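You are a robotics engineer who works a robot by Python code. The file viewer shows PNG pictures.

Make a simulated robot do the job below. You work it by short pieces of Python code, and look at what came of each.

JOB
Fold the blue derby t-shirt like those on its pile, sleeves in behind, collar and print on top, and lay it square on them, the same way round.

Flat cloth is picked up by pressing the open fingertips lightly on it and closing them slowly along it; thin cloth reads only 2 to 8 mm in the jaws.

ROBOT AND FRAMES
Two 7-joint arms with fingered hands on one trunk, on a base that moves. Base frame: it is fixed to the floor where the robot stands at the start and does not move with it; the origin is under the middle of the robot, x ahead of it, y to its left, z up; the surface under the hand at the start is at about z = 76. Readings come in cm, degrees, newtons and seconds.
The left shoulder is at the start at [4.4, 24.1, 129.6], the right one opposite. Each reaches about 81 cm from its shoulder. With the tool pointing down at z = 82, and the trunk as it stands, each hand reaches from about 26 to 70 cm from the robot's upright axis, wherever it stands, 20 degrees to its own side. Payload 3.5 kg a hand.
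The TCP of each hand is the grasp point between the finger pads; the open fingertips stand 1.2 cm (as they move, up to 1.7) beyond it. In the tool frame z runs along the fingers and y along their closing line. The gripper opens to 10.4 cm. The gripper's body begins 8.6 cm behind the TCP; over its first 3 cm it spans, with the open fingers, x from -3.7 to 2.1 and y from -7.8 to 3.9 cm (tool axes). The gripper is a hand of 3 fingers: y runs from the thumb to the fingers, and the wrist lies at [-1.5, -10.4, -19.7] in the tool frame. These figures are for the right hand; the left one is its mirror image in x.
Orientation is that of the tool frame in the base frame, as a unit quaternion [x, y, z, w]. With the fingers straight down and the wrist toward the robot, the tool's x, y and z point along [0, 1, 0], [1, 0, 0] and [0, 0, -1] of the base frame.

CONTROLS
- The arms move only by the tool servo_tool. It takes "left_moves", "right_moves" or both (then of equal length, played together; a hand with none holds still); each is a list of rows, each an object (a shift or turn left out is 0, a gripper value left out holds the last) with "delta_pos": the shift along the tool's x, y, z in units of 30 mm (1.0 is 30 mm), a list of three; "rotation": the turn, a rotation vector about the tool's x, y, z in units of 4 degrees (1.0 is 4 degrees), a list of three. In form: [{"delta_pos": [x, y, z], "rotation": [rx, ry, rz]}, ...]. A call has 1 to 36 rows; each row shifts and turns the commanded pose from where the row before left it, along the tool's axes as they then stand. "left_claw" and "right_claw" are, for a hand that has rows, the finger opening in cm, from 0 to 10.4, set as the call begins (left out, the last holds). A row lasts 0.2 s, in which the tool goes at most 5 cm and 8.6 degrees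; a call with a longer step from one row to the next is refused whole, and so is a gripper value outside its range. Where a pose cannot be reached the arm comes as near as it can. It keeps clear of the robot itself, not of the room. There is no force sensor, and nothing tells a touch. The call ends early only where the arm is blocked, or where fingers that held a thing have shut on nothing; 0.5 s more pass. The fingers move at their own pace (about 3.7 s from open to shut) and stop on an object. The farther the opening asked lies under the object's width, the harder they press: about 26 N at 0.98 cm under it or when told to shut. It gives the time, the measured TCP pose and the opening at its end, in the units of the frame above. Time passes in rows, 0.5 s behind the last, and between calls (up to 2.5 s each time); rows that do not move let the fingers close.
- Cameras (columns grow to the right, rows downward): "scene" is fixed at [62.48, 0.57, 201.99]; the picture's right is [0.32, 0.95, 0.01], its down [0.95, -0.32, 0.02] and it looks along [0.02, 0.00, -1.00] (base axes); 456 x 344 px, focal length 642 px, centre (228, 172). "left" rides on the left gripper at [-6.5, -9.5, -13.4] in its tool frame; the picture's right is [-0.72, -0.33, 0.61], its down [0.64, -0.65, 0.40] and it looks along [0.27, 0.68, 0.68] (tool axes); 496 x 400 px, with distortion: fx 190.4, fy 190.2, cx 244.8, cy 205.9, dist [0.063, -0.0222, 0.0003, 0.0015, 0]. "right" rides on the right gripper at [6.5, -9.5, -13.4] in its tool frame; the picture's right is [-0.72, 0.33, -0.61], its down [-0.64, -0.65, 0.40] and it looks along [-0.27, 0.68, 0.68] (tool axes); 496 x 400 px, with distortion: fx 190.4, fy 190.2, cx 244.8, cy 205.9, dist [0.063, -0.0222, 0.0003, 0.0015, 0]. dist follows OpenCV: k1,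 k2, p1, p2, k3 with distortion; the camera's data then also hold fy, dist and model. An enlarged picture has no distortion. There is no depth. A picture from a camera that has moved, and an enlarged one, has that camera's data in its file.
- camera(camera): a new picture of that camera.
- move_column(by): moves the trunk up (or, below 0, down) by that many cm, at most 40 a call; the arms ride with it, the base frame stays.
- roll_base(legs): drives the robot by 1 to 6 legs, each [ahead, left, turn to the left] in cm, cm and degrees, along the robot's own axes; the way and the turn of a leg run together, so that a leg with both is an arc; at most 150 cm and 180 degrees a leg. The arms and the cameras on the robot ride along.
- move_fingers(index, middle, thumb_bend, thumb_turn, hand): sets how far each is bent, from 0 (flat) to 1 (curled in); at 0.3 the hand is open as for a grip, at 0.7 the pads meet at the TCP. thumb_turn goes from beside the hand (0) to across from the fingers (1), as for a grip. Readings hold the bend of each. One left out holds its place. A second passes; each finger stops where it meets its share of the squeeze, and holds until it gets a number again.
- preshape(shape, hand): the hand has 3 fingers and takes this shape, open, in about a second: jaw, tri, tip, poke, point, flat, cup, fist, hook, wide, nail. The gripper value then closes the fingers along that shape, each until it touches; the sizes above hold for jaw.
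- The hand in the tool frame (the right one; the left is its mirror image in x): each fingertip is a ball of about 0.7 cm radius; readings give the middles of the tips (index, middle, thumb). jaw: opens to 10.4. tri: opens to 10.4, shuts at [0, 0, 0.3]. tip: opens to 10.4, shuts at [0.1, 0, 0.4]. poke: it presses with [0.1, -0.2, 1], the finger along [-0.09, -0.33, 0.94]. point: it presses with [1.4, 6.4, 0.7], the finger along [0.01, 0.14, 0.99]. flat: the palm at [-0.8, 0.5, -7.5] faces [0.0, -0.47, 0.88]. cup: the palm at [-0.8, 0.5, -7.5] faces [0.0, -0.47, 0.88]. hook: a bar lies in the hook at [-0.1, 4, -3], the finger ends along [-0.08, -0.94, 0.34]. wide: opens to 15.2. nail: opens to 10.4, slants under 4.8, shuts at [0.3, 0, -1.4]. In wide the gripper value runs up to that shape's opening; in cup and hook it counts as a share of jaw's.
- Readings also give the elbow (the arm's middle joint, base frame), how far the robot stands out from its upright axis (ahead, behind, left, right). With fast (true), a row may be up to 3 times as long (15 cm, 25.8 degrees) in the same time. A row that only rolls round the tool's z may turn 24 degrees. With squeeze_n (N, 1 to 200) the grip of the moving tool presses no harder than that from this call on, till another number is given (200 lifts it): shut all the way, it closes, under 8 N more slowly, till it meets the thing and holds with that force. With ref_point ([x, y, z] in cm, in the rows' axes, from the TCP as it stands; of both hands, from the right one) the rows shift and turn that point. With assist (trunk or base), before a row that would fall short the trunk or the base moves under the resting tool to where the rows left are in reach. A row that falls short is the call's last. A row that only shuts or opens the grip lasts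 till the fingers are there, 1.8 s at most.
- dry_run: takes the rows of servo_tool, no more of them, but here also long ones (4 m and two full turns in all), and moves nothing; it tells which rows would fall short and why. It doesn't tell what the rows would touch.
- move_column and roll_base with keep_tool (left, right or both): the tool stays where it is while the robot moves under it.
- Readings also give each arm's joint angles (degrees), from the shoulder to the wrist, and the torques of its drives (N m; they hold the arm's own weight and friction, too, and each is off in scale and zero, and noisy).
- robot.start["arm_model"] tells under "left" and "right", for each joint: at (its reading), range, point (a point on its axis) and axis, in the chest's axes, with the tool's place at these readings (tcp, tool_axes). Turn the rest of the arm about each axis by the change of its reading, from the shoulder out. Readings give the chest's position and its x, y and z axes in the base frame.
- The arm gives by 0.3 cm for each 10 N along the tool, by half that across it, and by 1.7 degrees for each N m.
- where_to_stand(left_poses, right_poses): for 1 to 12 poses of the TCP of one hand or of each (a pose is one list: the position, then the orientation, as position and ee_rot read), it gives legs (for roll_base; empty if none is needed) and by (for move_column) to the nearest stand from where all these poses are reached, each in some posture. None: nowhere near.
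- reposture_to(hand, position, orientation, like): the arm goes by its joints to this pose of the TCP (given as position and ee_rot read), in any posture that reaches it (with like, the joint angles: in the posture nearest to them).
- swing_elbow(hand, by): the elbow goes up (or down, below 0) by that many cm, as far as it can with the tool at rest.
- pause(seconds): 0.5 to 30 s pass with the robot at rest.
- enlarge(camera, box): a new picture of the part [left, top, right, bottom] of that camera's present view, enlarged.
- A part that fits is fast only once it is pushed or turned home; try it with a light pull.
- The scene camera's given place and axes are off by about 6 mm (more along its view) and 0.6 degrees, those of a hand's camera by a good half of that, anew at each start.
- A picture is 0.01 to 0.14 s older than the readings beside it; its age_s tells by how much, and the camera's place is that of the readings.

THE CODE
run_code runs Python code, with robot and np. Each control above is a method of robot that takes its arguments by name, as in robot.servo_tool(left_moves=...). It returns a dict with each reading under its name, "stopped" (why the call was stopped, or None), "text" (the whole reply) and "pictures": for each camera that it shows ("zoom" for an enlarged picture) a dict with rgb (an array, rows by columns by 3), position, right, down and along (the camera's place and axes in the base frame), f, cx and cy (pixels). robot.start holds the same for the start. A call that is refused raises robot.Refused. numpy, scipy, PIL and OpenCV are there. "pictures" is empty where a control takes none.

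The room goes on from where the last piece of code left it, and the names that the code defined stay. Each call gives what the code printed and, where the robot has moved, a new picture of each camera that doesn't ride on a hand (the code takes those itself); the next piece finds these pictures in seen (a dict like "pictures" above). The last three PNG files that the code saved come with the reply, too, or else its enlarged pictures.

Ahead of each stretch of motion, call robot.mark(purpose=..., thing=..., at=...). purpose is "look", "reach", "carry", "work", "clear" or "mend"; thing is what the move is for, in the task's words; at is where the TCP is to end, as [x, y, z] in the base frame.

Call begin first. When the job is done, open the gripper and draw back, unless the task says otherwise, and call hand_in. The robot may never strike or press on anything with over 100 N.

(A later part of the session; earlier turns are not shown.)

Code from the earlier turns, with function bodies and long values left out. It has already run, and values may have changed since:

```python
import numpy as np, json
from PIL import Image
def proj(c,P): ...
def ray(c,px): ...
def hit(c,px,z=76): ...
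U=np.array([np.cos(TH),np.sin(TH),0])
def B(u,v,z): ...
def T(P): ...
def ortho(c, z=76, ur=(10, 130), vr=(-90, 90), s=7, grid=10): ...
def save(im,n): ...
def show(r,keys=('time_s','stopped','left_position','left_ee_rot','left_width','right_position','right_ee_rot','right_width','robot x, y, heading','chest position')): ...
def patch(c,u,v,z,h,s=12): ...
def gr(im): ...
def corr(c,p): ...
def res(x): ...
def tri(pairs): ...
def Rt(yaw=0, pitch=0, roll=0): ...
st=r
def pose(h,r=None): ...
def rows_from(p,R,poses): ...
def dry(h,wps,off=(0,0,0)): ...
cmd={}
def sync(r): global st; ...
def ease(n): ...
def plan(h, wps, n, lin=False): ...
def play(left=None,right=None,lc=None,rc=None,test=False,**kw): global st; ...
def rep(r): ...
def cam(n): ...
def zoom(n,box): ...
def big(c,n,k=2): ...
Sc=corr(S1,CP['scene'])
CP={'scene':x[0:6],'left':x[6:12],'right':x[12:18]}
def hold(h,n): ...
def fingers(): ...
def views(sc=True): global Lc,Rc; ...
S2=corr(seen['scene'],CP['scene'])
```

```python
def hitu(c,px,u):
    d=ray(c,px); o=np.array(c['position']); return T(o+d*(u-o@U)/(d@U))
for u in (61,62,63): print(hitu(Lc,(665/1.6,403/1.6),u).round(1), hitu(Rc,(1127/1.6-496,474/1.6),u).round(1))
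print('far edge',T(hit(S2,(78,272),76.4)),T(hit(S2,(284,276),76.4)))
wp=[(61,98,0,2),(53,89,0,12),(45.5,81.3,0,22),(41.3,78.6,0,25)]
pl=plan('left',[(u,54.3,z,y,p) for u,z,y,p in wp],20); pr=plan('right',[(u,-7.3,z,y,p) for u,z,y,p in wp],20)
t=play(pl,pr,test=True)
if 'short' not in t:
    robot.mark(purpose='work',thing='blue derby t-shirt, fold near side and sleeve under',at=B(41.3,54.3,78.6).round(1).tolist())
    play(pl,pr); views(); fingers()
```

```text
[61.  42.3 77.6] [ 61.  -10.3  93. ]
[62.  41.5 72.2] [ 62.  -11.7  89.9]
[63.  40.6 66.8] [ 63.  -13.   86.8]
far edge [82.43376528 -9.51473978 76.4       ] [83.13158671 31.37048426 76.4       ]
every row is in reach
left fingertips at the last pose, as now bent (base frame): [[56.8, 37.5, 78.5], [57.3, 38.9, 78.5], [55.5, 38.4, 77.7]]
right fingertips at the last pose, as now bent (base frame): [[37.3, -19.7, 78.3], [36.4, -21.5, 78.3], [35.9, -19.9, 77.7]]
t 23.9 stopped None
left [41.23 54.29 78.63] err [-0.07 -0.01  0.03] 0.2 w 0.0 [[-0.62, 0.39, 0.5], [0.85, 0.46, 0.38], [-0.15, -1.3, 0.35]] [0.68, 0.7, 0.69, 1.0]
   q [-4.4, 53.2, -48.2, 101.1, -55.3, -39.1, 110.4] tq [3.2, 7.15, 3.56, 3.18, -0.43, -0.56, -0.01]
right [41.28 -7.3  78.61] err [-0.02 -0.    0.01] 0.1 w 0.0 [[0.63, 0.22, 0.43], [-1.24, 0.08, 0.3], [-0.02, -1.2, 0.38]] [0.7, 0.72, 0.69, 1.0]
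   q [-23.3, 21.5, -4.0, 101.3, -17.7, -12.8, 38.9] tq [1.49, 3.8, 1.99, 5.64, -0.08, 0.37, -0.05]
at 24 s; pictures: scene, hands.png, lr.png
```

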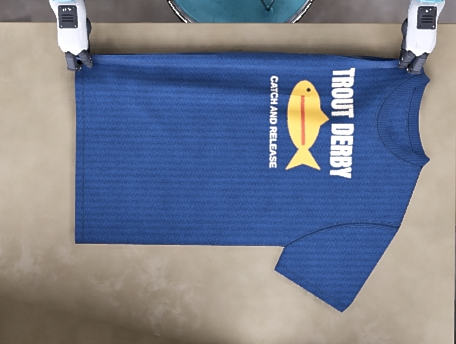

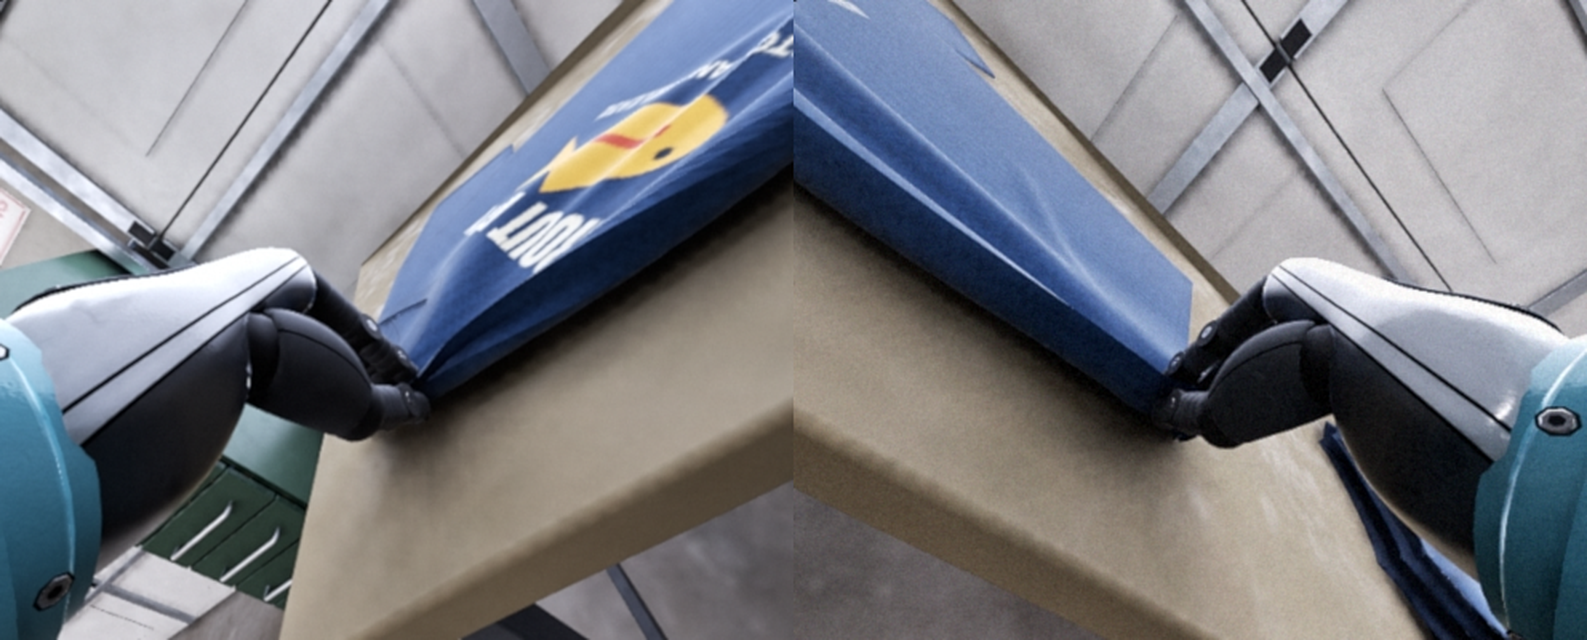

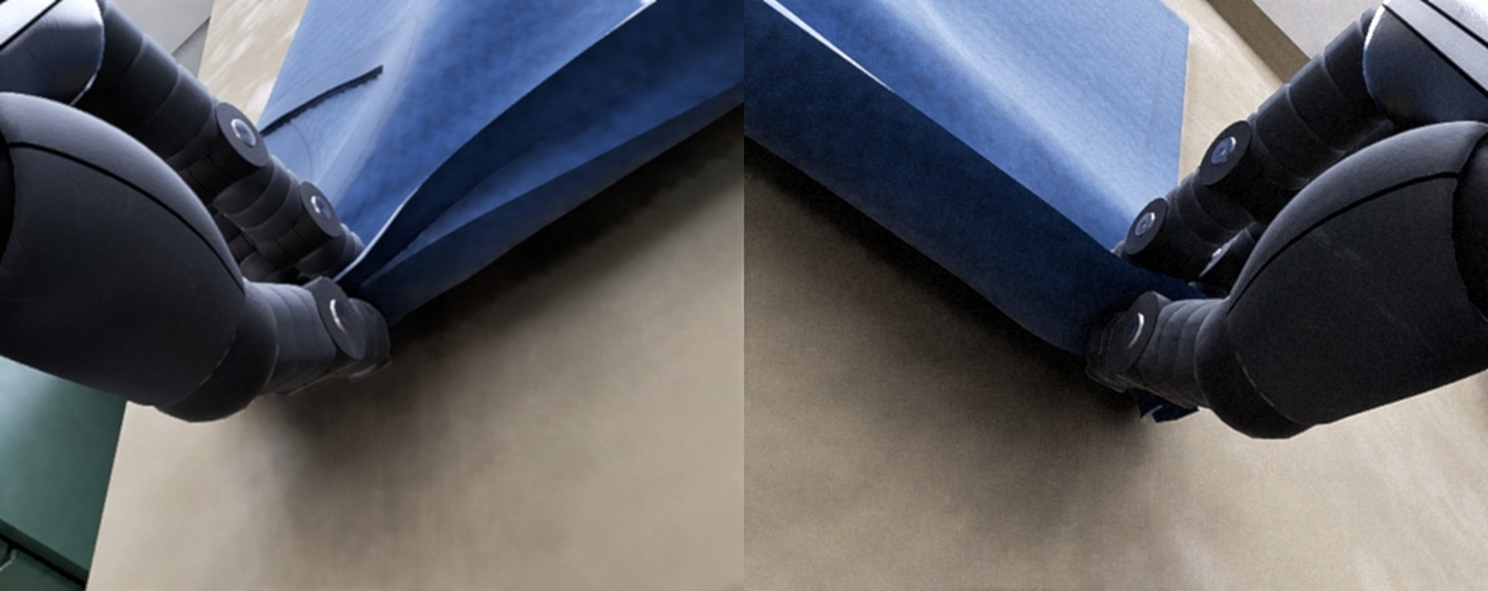

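```python
robot.mark(purpose='clear',thing='blue derby t-shirt, near fold',at=B(40,54.3,85).round(1).tolist())
def seq(h,parts):
    keep=cmd[h]; out=[]
    for wps,n,lin in parts:
        out+=plan(h,wps,n,lin); cmd[h]=out[-1]
    cmd[h]=keep; return out
pl=seq('left',[([(40.2,54.3,79.4,0,25)],11,True),([(40,54.3,85,0,18)],6,False)])
pr=seq('right',[([(40.2,-7.3,79.4,0,25)],11,True),([(40,-7.3,85,0,18)],6,False)])
r=play(pl,pr,6.0,6.0); views()
def top(ur=(28,96),vr=(-25,66),s=12,z=76.6,n='top.png',grid=5):
    global Sc
    Sc=cam('scene'); save(ortho(Sc,z=z,ur=ur,vr=vr,s=s,grid=grid),n)
top()
```

```text
t 28.0 stopped None
left [39.94 54.31 85.11] err [-0.06  0.01  0.11] 0.2 w 6.06 [[-0.55, 3.73, 0.43], [1.07, 3.7, 0.24], [-0.01, -3.79, 0.34]] [0.47, 0.47, 0.46, 0.99]
   q [-2.9, 65.7, -48.0, 120.0, -30.5, -46.3, 94.9] tq [4.01, 7.84, 3.99, 3.09, -0.6, 0.03, 0.12]
right [39.98 -7.3  85.05] err [-0.02  0.    0.05] 0.5 w 5.85 [[0.65, 3.69, 0.47], [-1.08, 3.79, 0.41], [0.01, -3.81, 0.33]] [0.47, 0.47, 0.49, 1.0]
   q [-26.7, 33.5, -5.5, 120.1, -6.3, -33.9, 39.1] tq [1.04, 5.02, 2.51, 5.82, -0.19, 0.5, -0.02]
at 28 s; pictures: scene, hands.png, top.png
```

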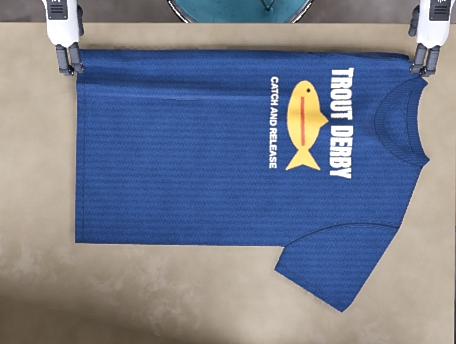

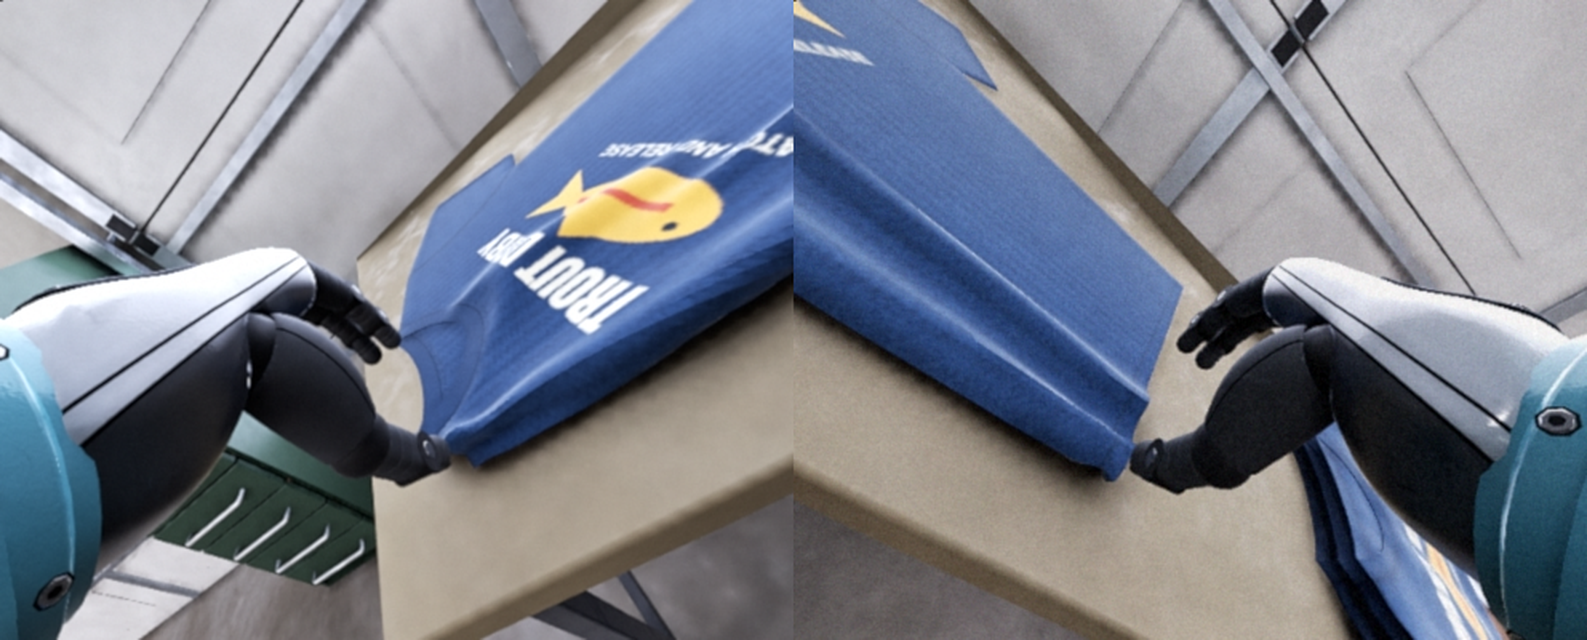

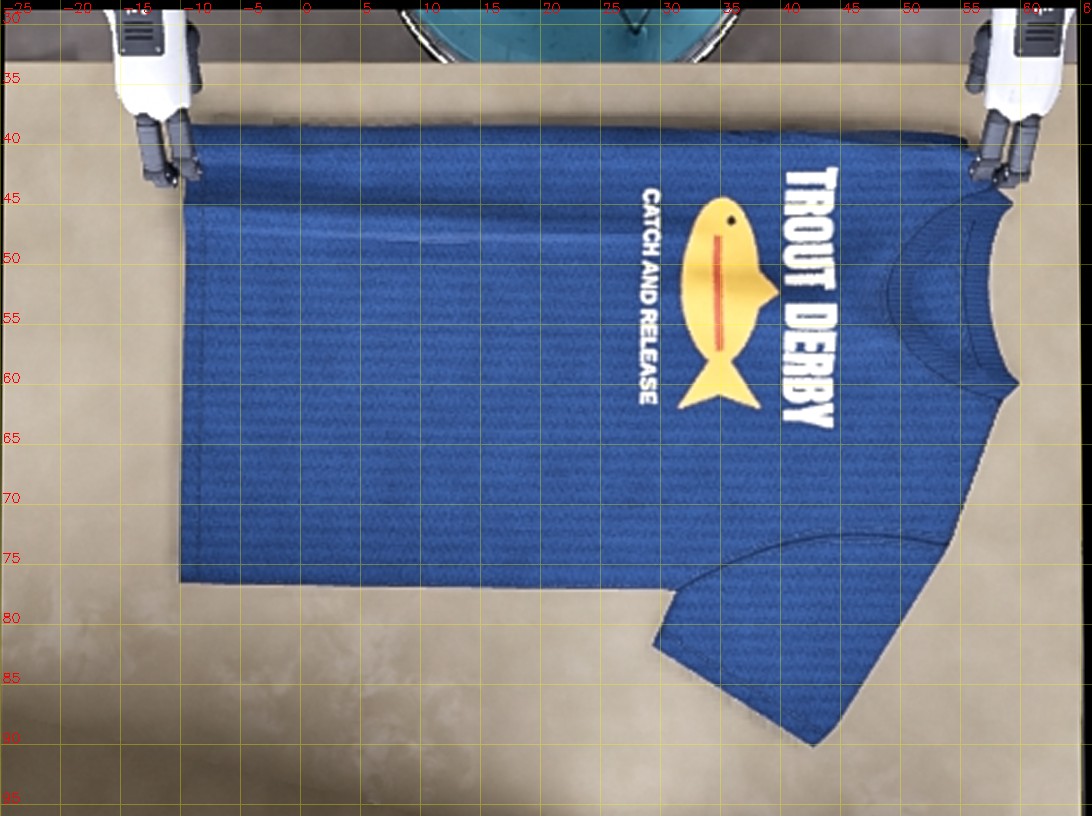

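```python
a=zoom('right',[120,170,280,320]); b=zoom('left',[230,150,390,320]); big(a,'z1.png'); big(b,'z2.png')
c=zoom('scene',[60,35,260,135]); big(c,'z3.png',3)
```

```text
at 28 s; pictures: z1.png, z2.png, z3.png
```

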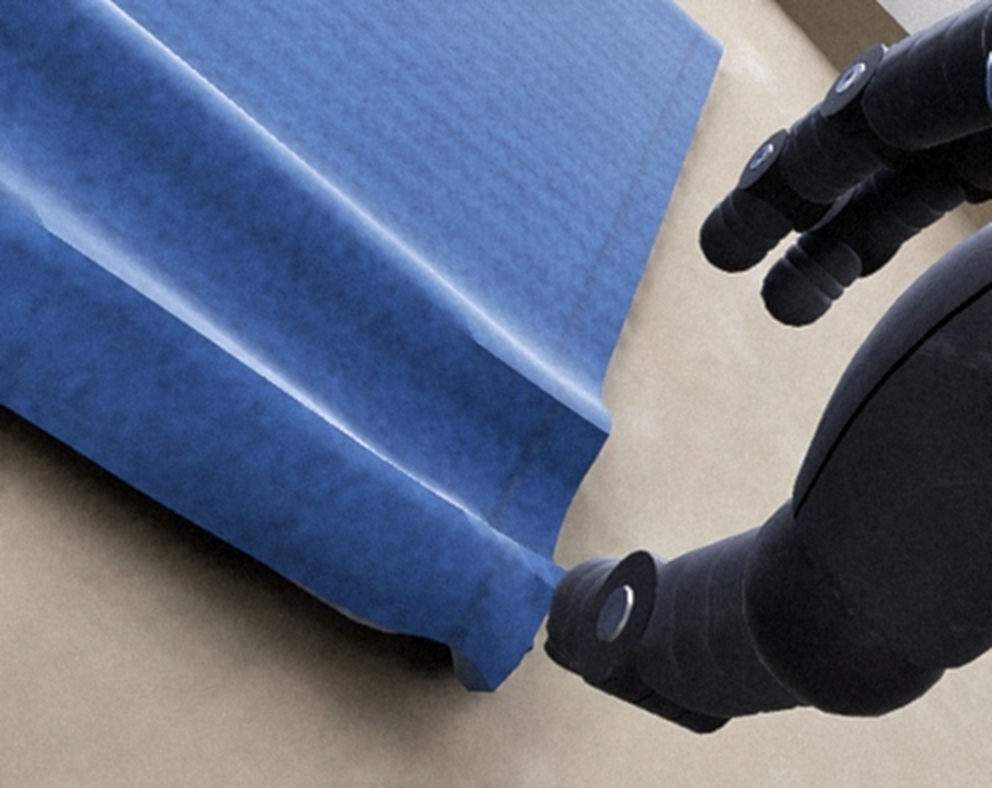

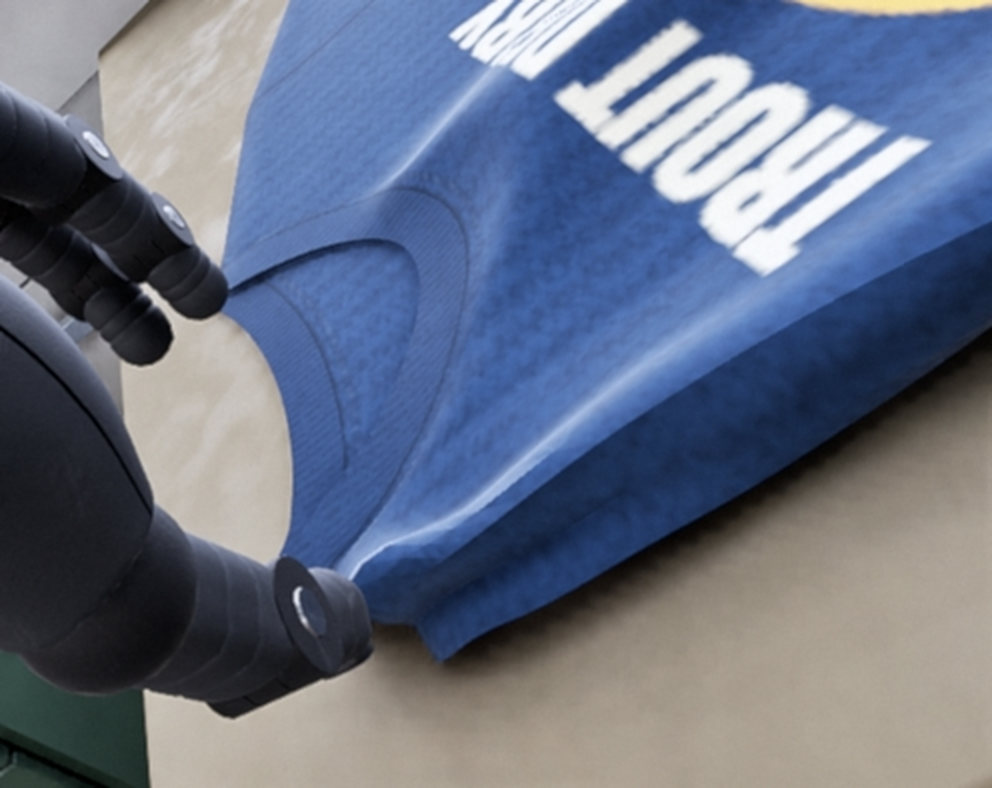

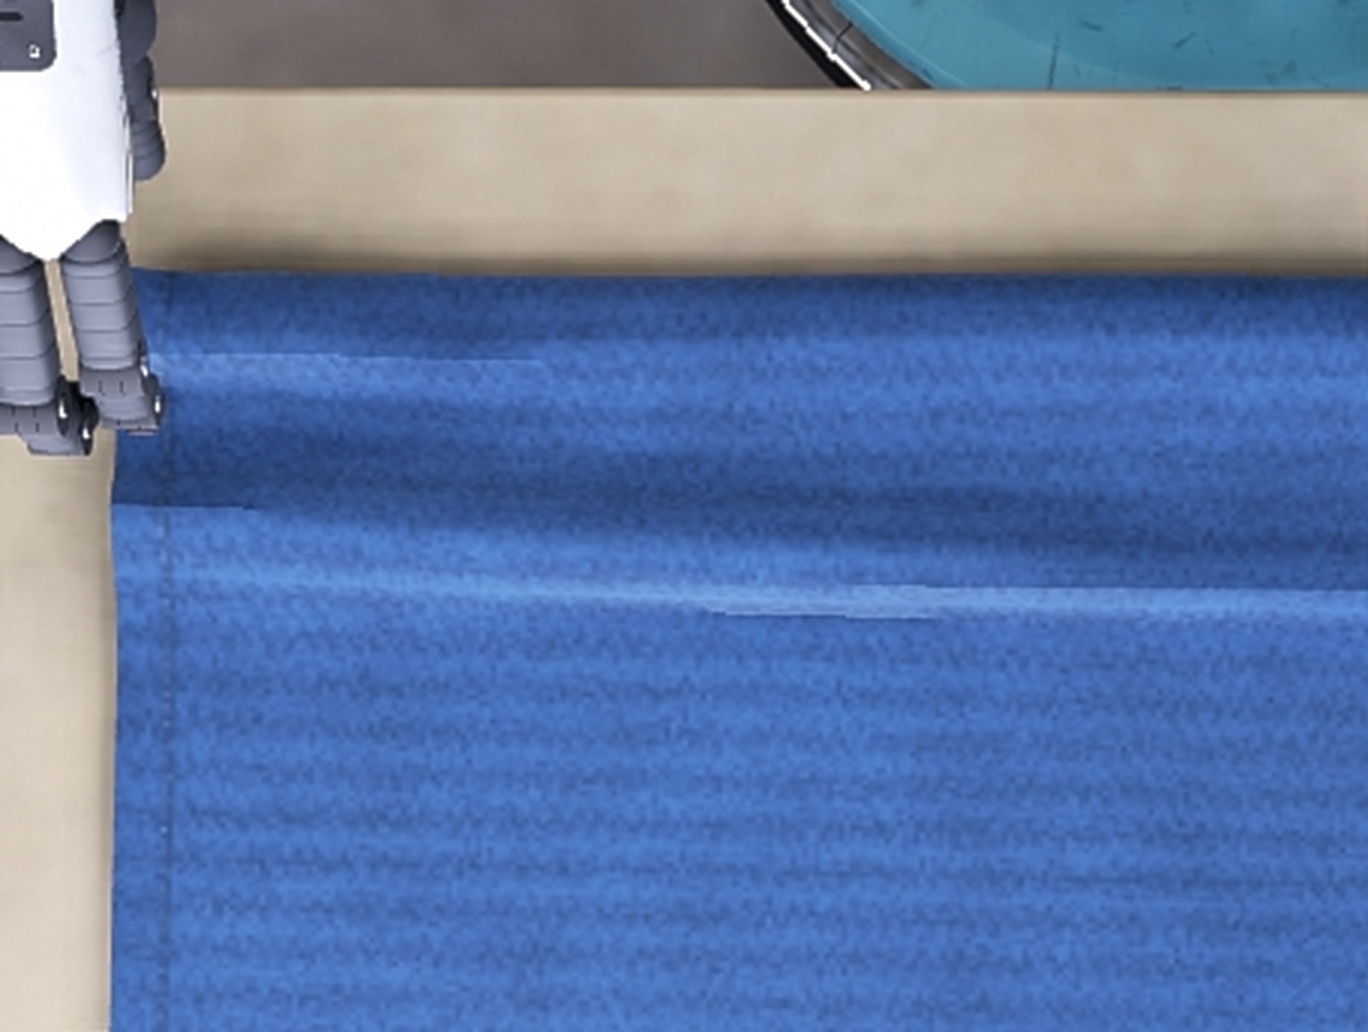

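```python
pl=seq('left',[([(50,54,86,0,8),(63,53.5,83,0,0),(66.5,53.4,79,0,0)],13,False),([(66.5,53.4,77.0)],4,False)])
pr=seq('right',[([(50,-7.3,86,0,8),(62.5,-7.3,83,0,0),(65.9,-7.3,79,0,0)],13,False),([(65.9,-7.3,77.0)],4,False)])
t=play(pl,pr,test=True)
if 'short' not in t:
    robot.mark(purpose='reach',thing='blue derby t-shirt, far side at shoulder and hem',at=B(66.5,53.4,77.3).round(1).tolist())
    play(pl,pr,5.2,5.2); views(); top()
    for h,u,v in (('left',0,53.4),('right',0,-7.3)):
        print(dry(h,[(62,v,80),(55,v,91),(40.5,v,101),(52,v,90),(63.4,v,78.5,0,-10)]))
```

```text
every row is in reach
left fingertips at the last pose, as now bent (base frame): [[83.3, 27.5, 76.7], [83.9, 29.1, 76.8], [76.4, 30.5, 76.8]]
right fingertips at the last pose, as now bent (base frame): [[63.7, -28.7, 76.6], [63.2, -30.3, 76.6], [56.4, -26.9, 76.7]]
t 33.5 stopped None
left [66.31 53.33 77.31] err [-0.19 -0.07  0.31] 0.2 w 5.25 [[-0.59, 3.34, 0.37], [1.07, 3.35, 0.43], [0.04, -3.4, 0.27]] [0.5, 0.5, 0.5, 1.0]
   q [54.6, 9.1, -20.4, 10.7, 33.3, -24.2, -12.8] tq [13.31, 1.59, 0.63, 3.07, 0.04, 0.06, 0.05]
right [65.96 -7.31 77.29] err [ 0.06 -0.01  0.29] 0.5 w 5.19 [[0.58, 3.24, 0.43], [-1.14, 3.27, 0.4], [0.0, -3.42, 0.34]] [0.5, 0.5, 0.5, 1.0]
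   q [49.8, 13.5, -29.7, 22.3, 35.6, -27.9, -3.6] tq [11.36, 1.98, 0.43, 3.57, -0.01, 0.04, 0.01]
left hand would fall short: row 1, 2, 3, 4, 5 (row 1: joint 4 at its end (1 is at the shoulder); short by 4.7 cm and 0.0 degrees; another posture of the arm reaches the last pose; with assist the robot looks for a place from which the rows are in reach)
left fingertips at the last pose, as now bent (base frame): [[80.1, 28.7, 77.3], [80.6, 30.3, 77.3], [74.1, 31.4, 78.6]]
every row is in reach
right fingertips at the last pose, as now bent (base frame): [[60.8, -27.7, 77.3], [60.3, -29.3, 77.3], [54.4, -26.2, 78.6]]
at 34 s; pictures: scene, hands.png, top.png
```

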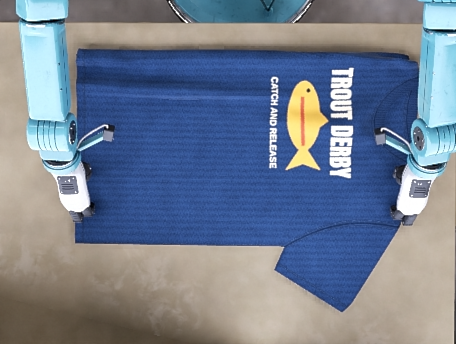

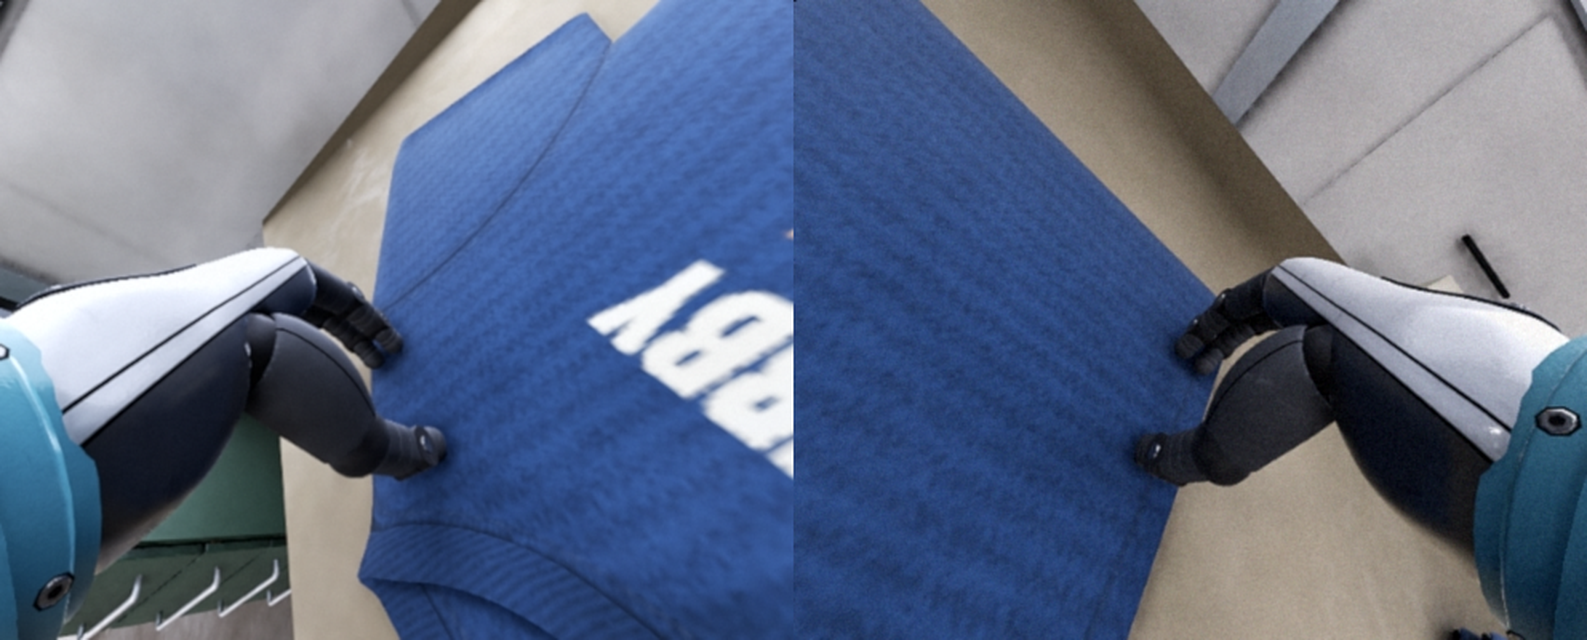

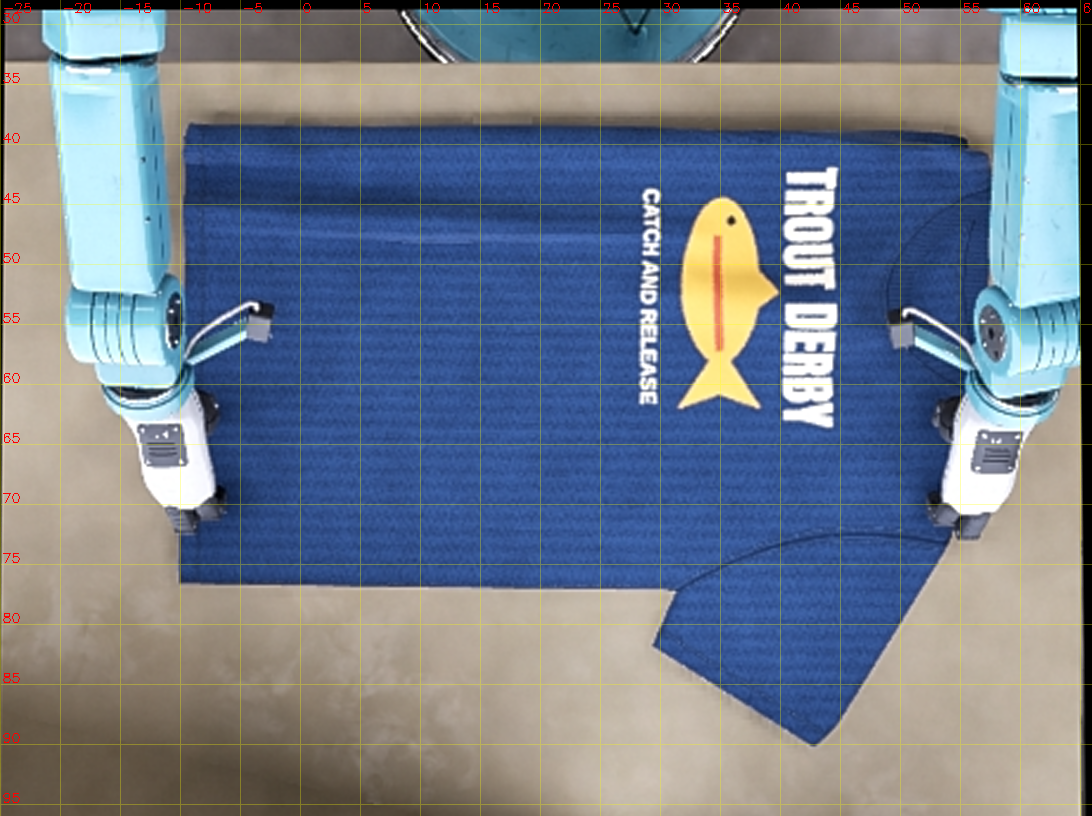

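```python
print(st['chest position'],st['chest axes'])
def mk(h,u0,v):
    a=seq(h,[([(u0-2.2,v,77.0)],9,True),([(u0-2.2,v,77.0)],1,True)])
    keep=cmd[h]; cmd[h]=a[-1]
    b=plan(h,[(u0-2.6,v,79.5),(59.5,v,88),(50.5,v,97),(41,v,101)],22); cmd[h]=keep
    return a,b
al,bl=mk('left',66.5,53.4); ar,br=mk('right',65.9,-7.3)
t=play(al+bl,ar+br,test=True)
```

```text
[13.24, 20.16, 129.72] [[0.9455, -0.3188, -0.0655], [0.3195, 0.9476, 0.0], [0.0621, -0.0209, 0.9979]]
every row is in reach
left fingertips at the last pose, as now bent (base frame): [[58.8, 35.8, 100.7], [59.4, 37.4, 100.7], [52.7, 38.5, 100.8]]
right fingertips at the last pose, as now bent (base frame): [[39.8, -20.6, 100.6], [39.2, -22.2, 100.6], [33.3, -19.0, 100.7]]
at 34 s; pictures: scene
```

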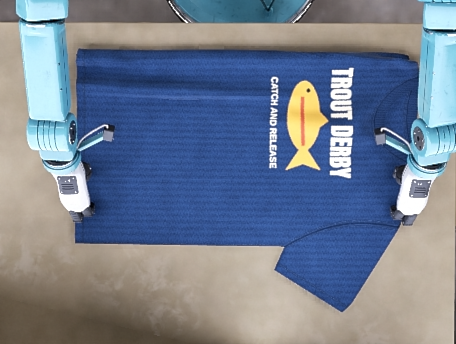

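```python
robot.mark(purpose='reach',thing='blue derby t-shirt, pinch far fold line',at=B(64.3,53.4,77.3).round(1).tolist())
r=play(al,ar,0.0,0.0); fingers(); top()
```

```text
t 36.1 stopped None
left [64.42 53.37 77.42] err [ 0.12 -0.03  0.42] 0.4 w 0.0 [[-0.76, 0.44, 0.45], [1.1, 0.52, 0.5], [-0.02, -1.34, 0.4]] [0.69, 0.7, 0.69, 1.0]
   q [41.8, 16.1, -25.8, 38.2, 26.6, -34.7, 4.2] tq [9.86, 3.14, 1.25, 2.2, -0.15, -0.34, -0.01]
right [63.88 -7.25 77.39] err [0.18 0.05 0.39] 0.6 w 0.03 [[0.58, 0.58, 0.48], [-1.11, 0.54, 0.44], [0.04, -1.29, 0.31]] [0.69, 0.7, 0.67, 1.0]
   q [40.6, 18.8, -29.6, 41.5, 28.8, -34.8, 7.1] tq [9.56, 3.3, 0.98, 2.78, -0.06, -0.38, -0.1]
at 37 s; pictures: scene, lr.png, top.png
```

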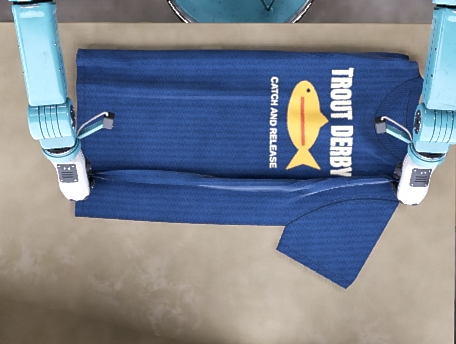

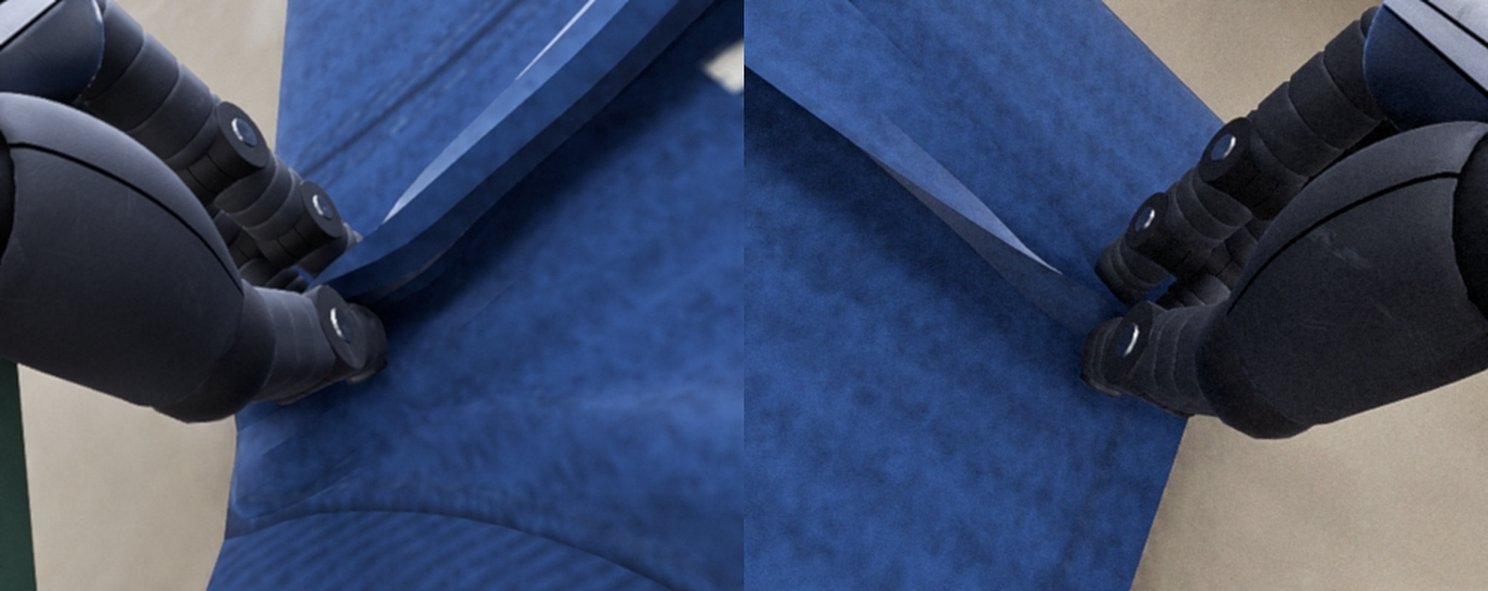

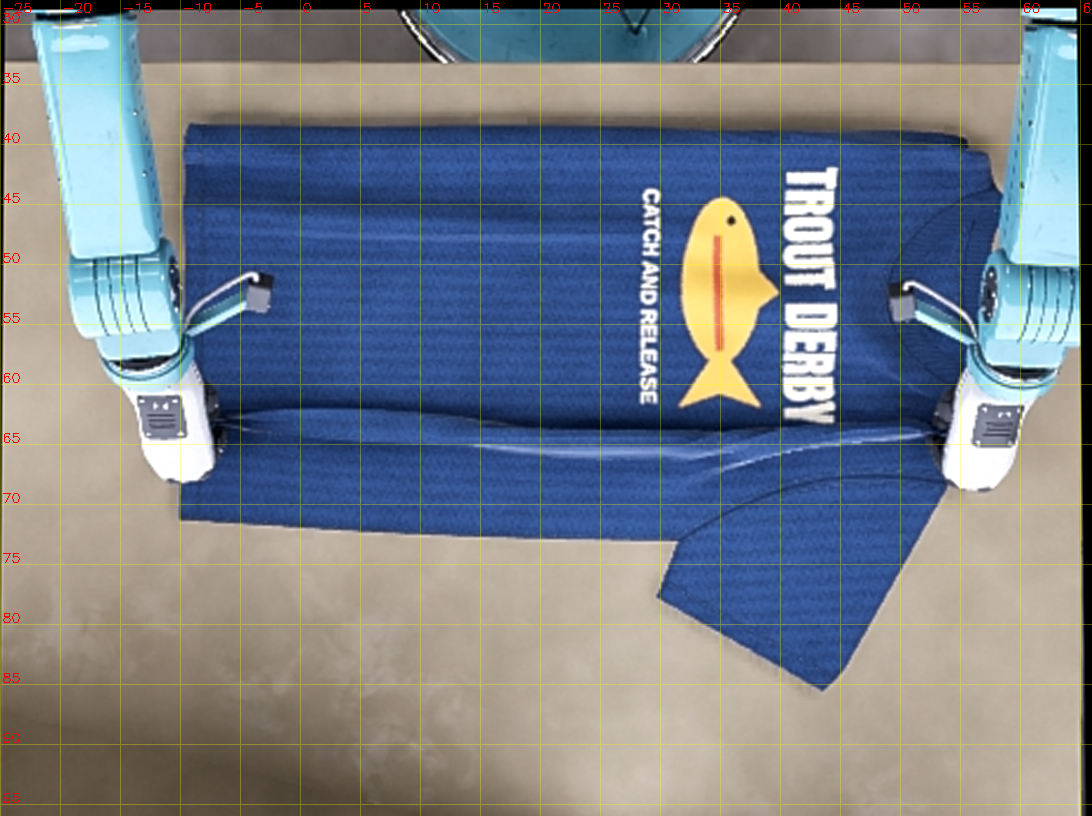

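```python
robot.mark(purpose='work',thing='blue derby t-shirt, fold far side and sleeve under',at=B(41.3,53.7,100.7).round(1).tolist())
bl=plan('left',[(63.9,53.4,79.5),(59.7,53.6,88),(50.8,53.7,96.8),(41.5,53.7,100.7)],22)
br=plan('right',[(63.3,-7.3,79.5),(59.2,-7.5,88),(50.3,-7.6,96.8),(41.0,-7.6,100.7)],22)
r=play(bl,br); views(); top()
```

```text
t 41.5 stopped None
left [ 41.48  53.69 100.76] err [-0.02 -0.01  0.06] 0.2 w 0.0 [[-0.69, 0.35, 0.37], [1.23, 0.32, 0.34], [0.05, -1.19, 0.39]] [0.69, 0.71, 0.69, 1.0]
   q [0.8, 43.8, 0.2, 138.9, 32.0, -89.7, 31.5] tq [5.28, 6.24, 4.11, 3.15, -0.49, 0.33, 0.04]
right [ 40.99  -7.59 100.73] err [-0.01  0.01  0.03] 0.4 w 0.0 [[0.58, 0.26, 0.41], [-0.99, 0.37, 0.49], [-0.02, -1.16, 0.44]] [0.7, 0.71, 0.68, 1.0]
   q [-1.8, 56.3, -2.8, 139.5, 35.6, -81.5, 41.4] tq [5.4, 7.9, 4.3, 3.47, -0.43, 0.25, 0.0]
at 43 s; pictures: scene, hands.png, top.png
```

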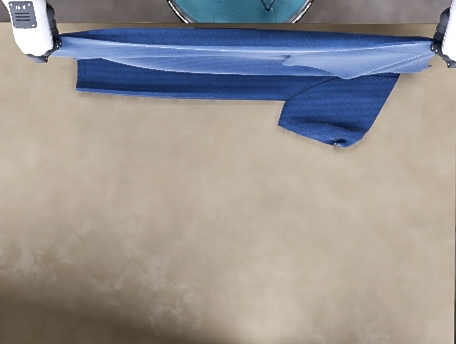

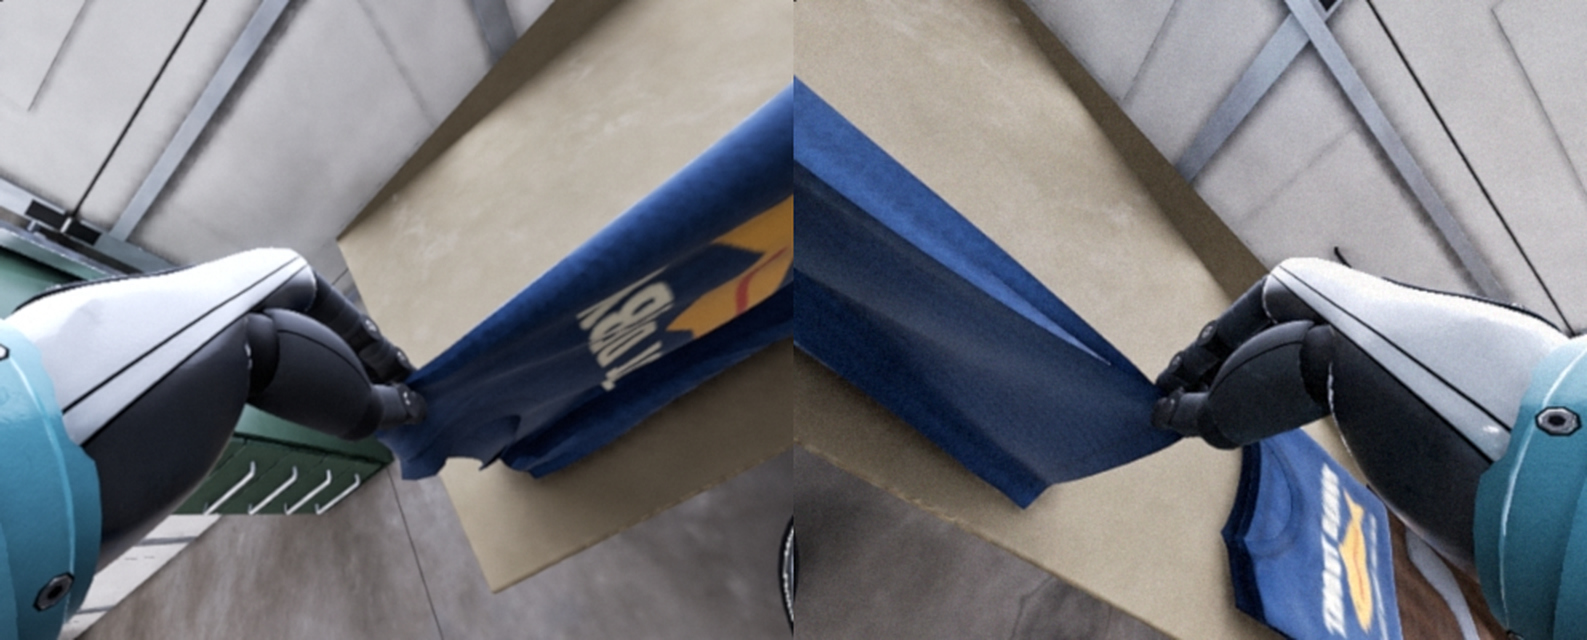

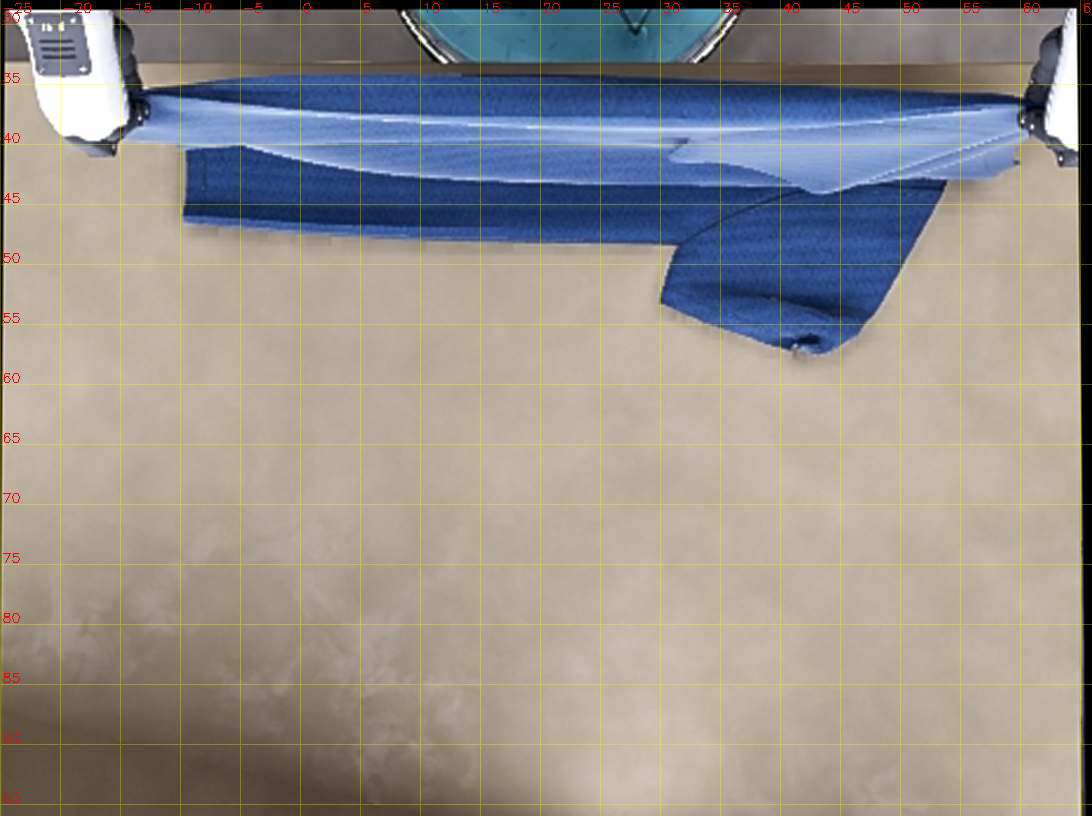

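```python
c=zoom('scene',[260,30,440,160]); big(c,'z1.png',3)
c=zoom('scene',[40,20,200,120]); big(c,'z2.png',3)
Zp2=zoom('right',[250,250,410,400]); big(Zp2,'z3.png')
```

```text
at 43 s; pictures: z1.png, z2.png, z3.png
```

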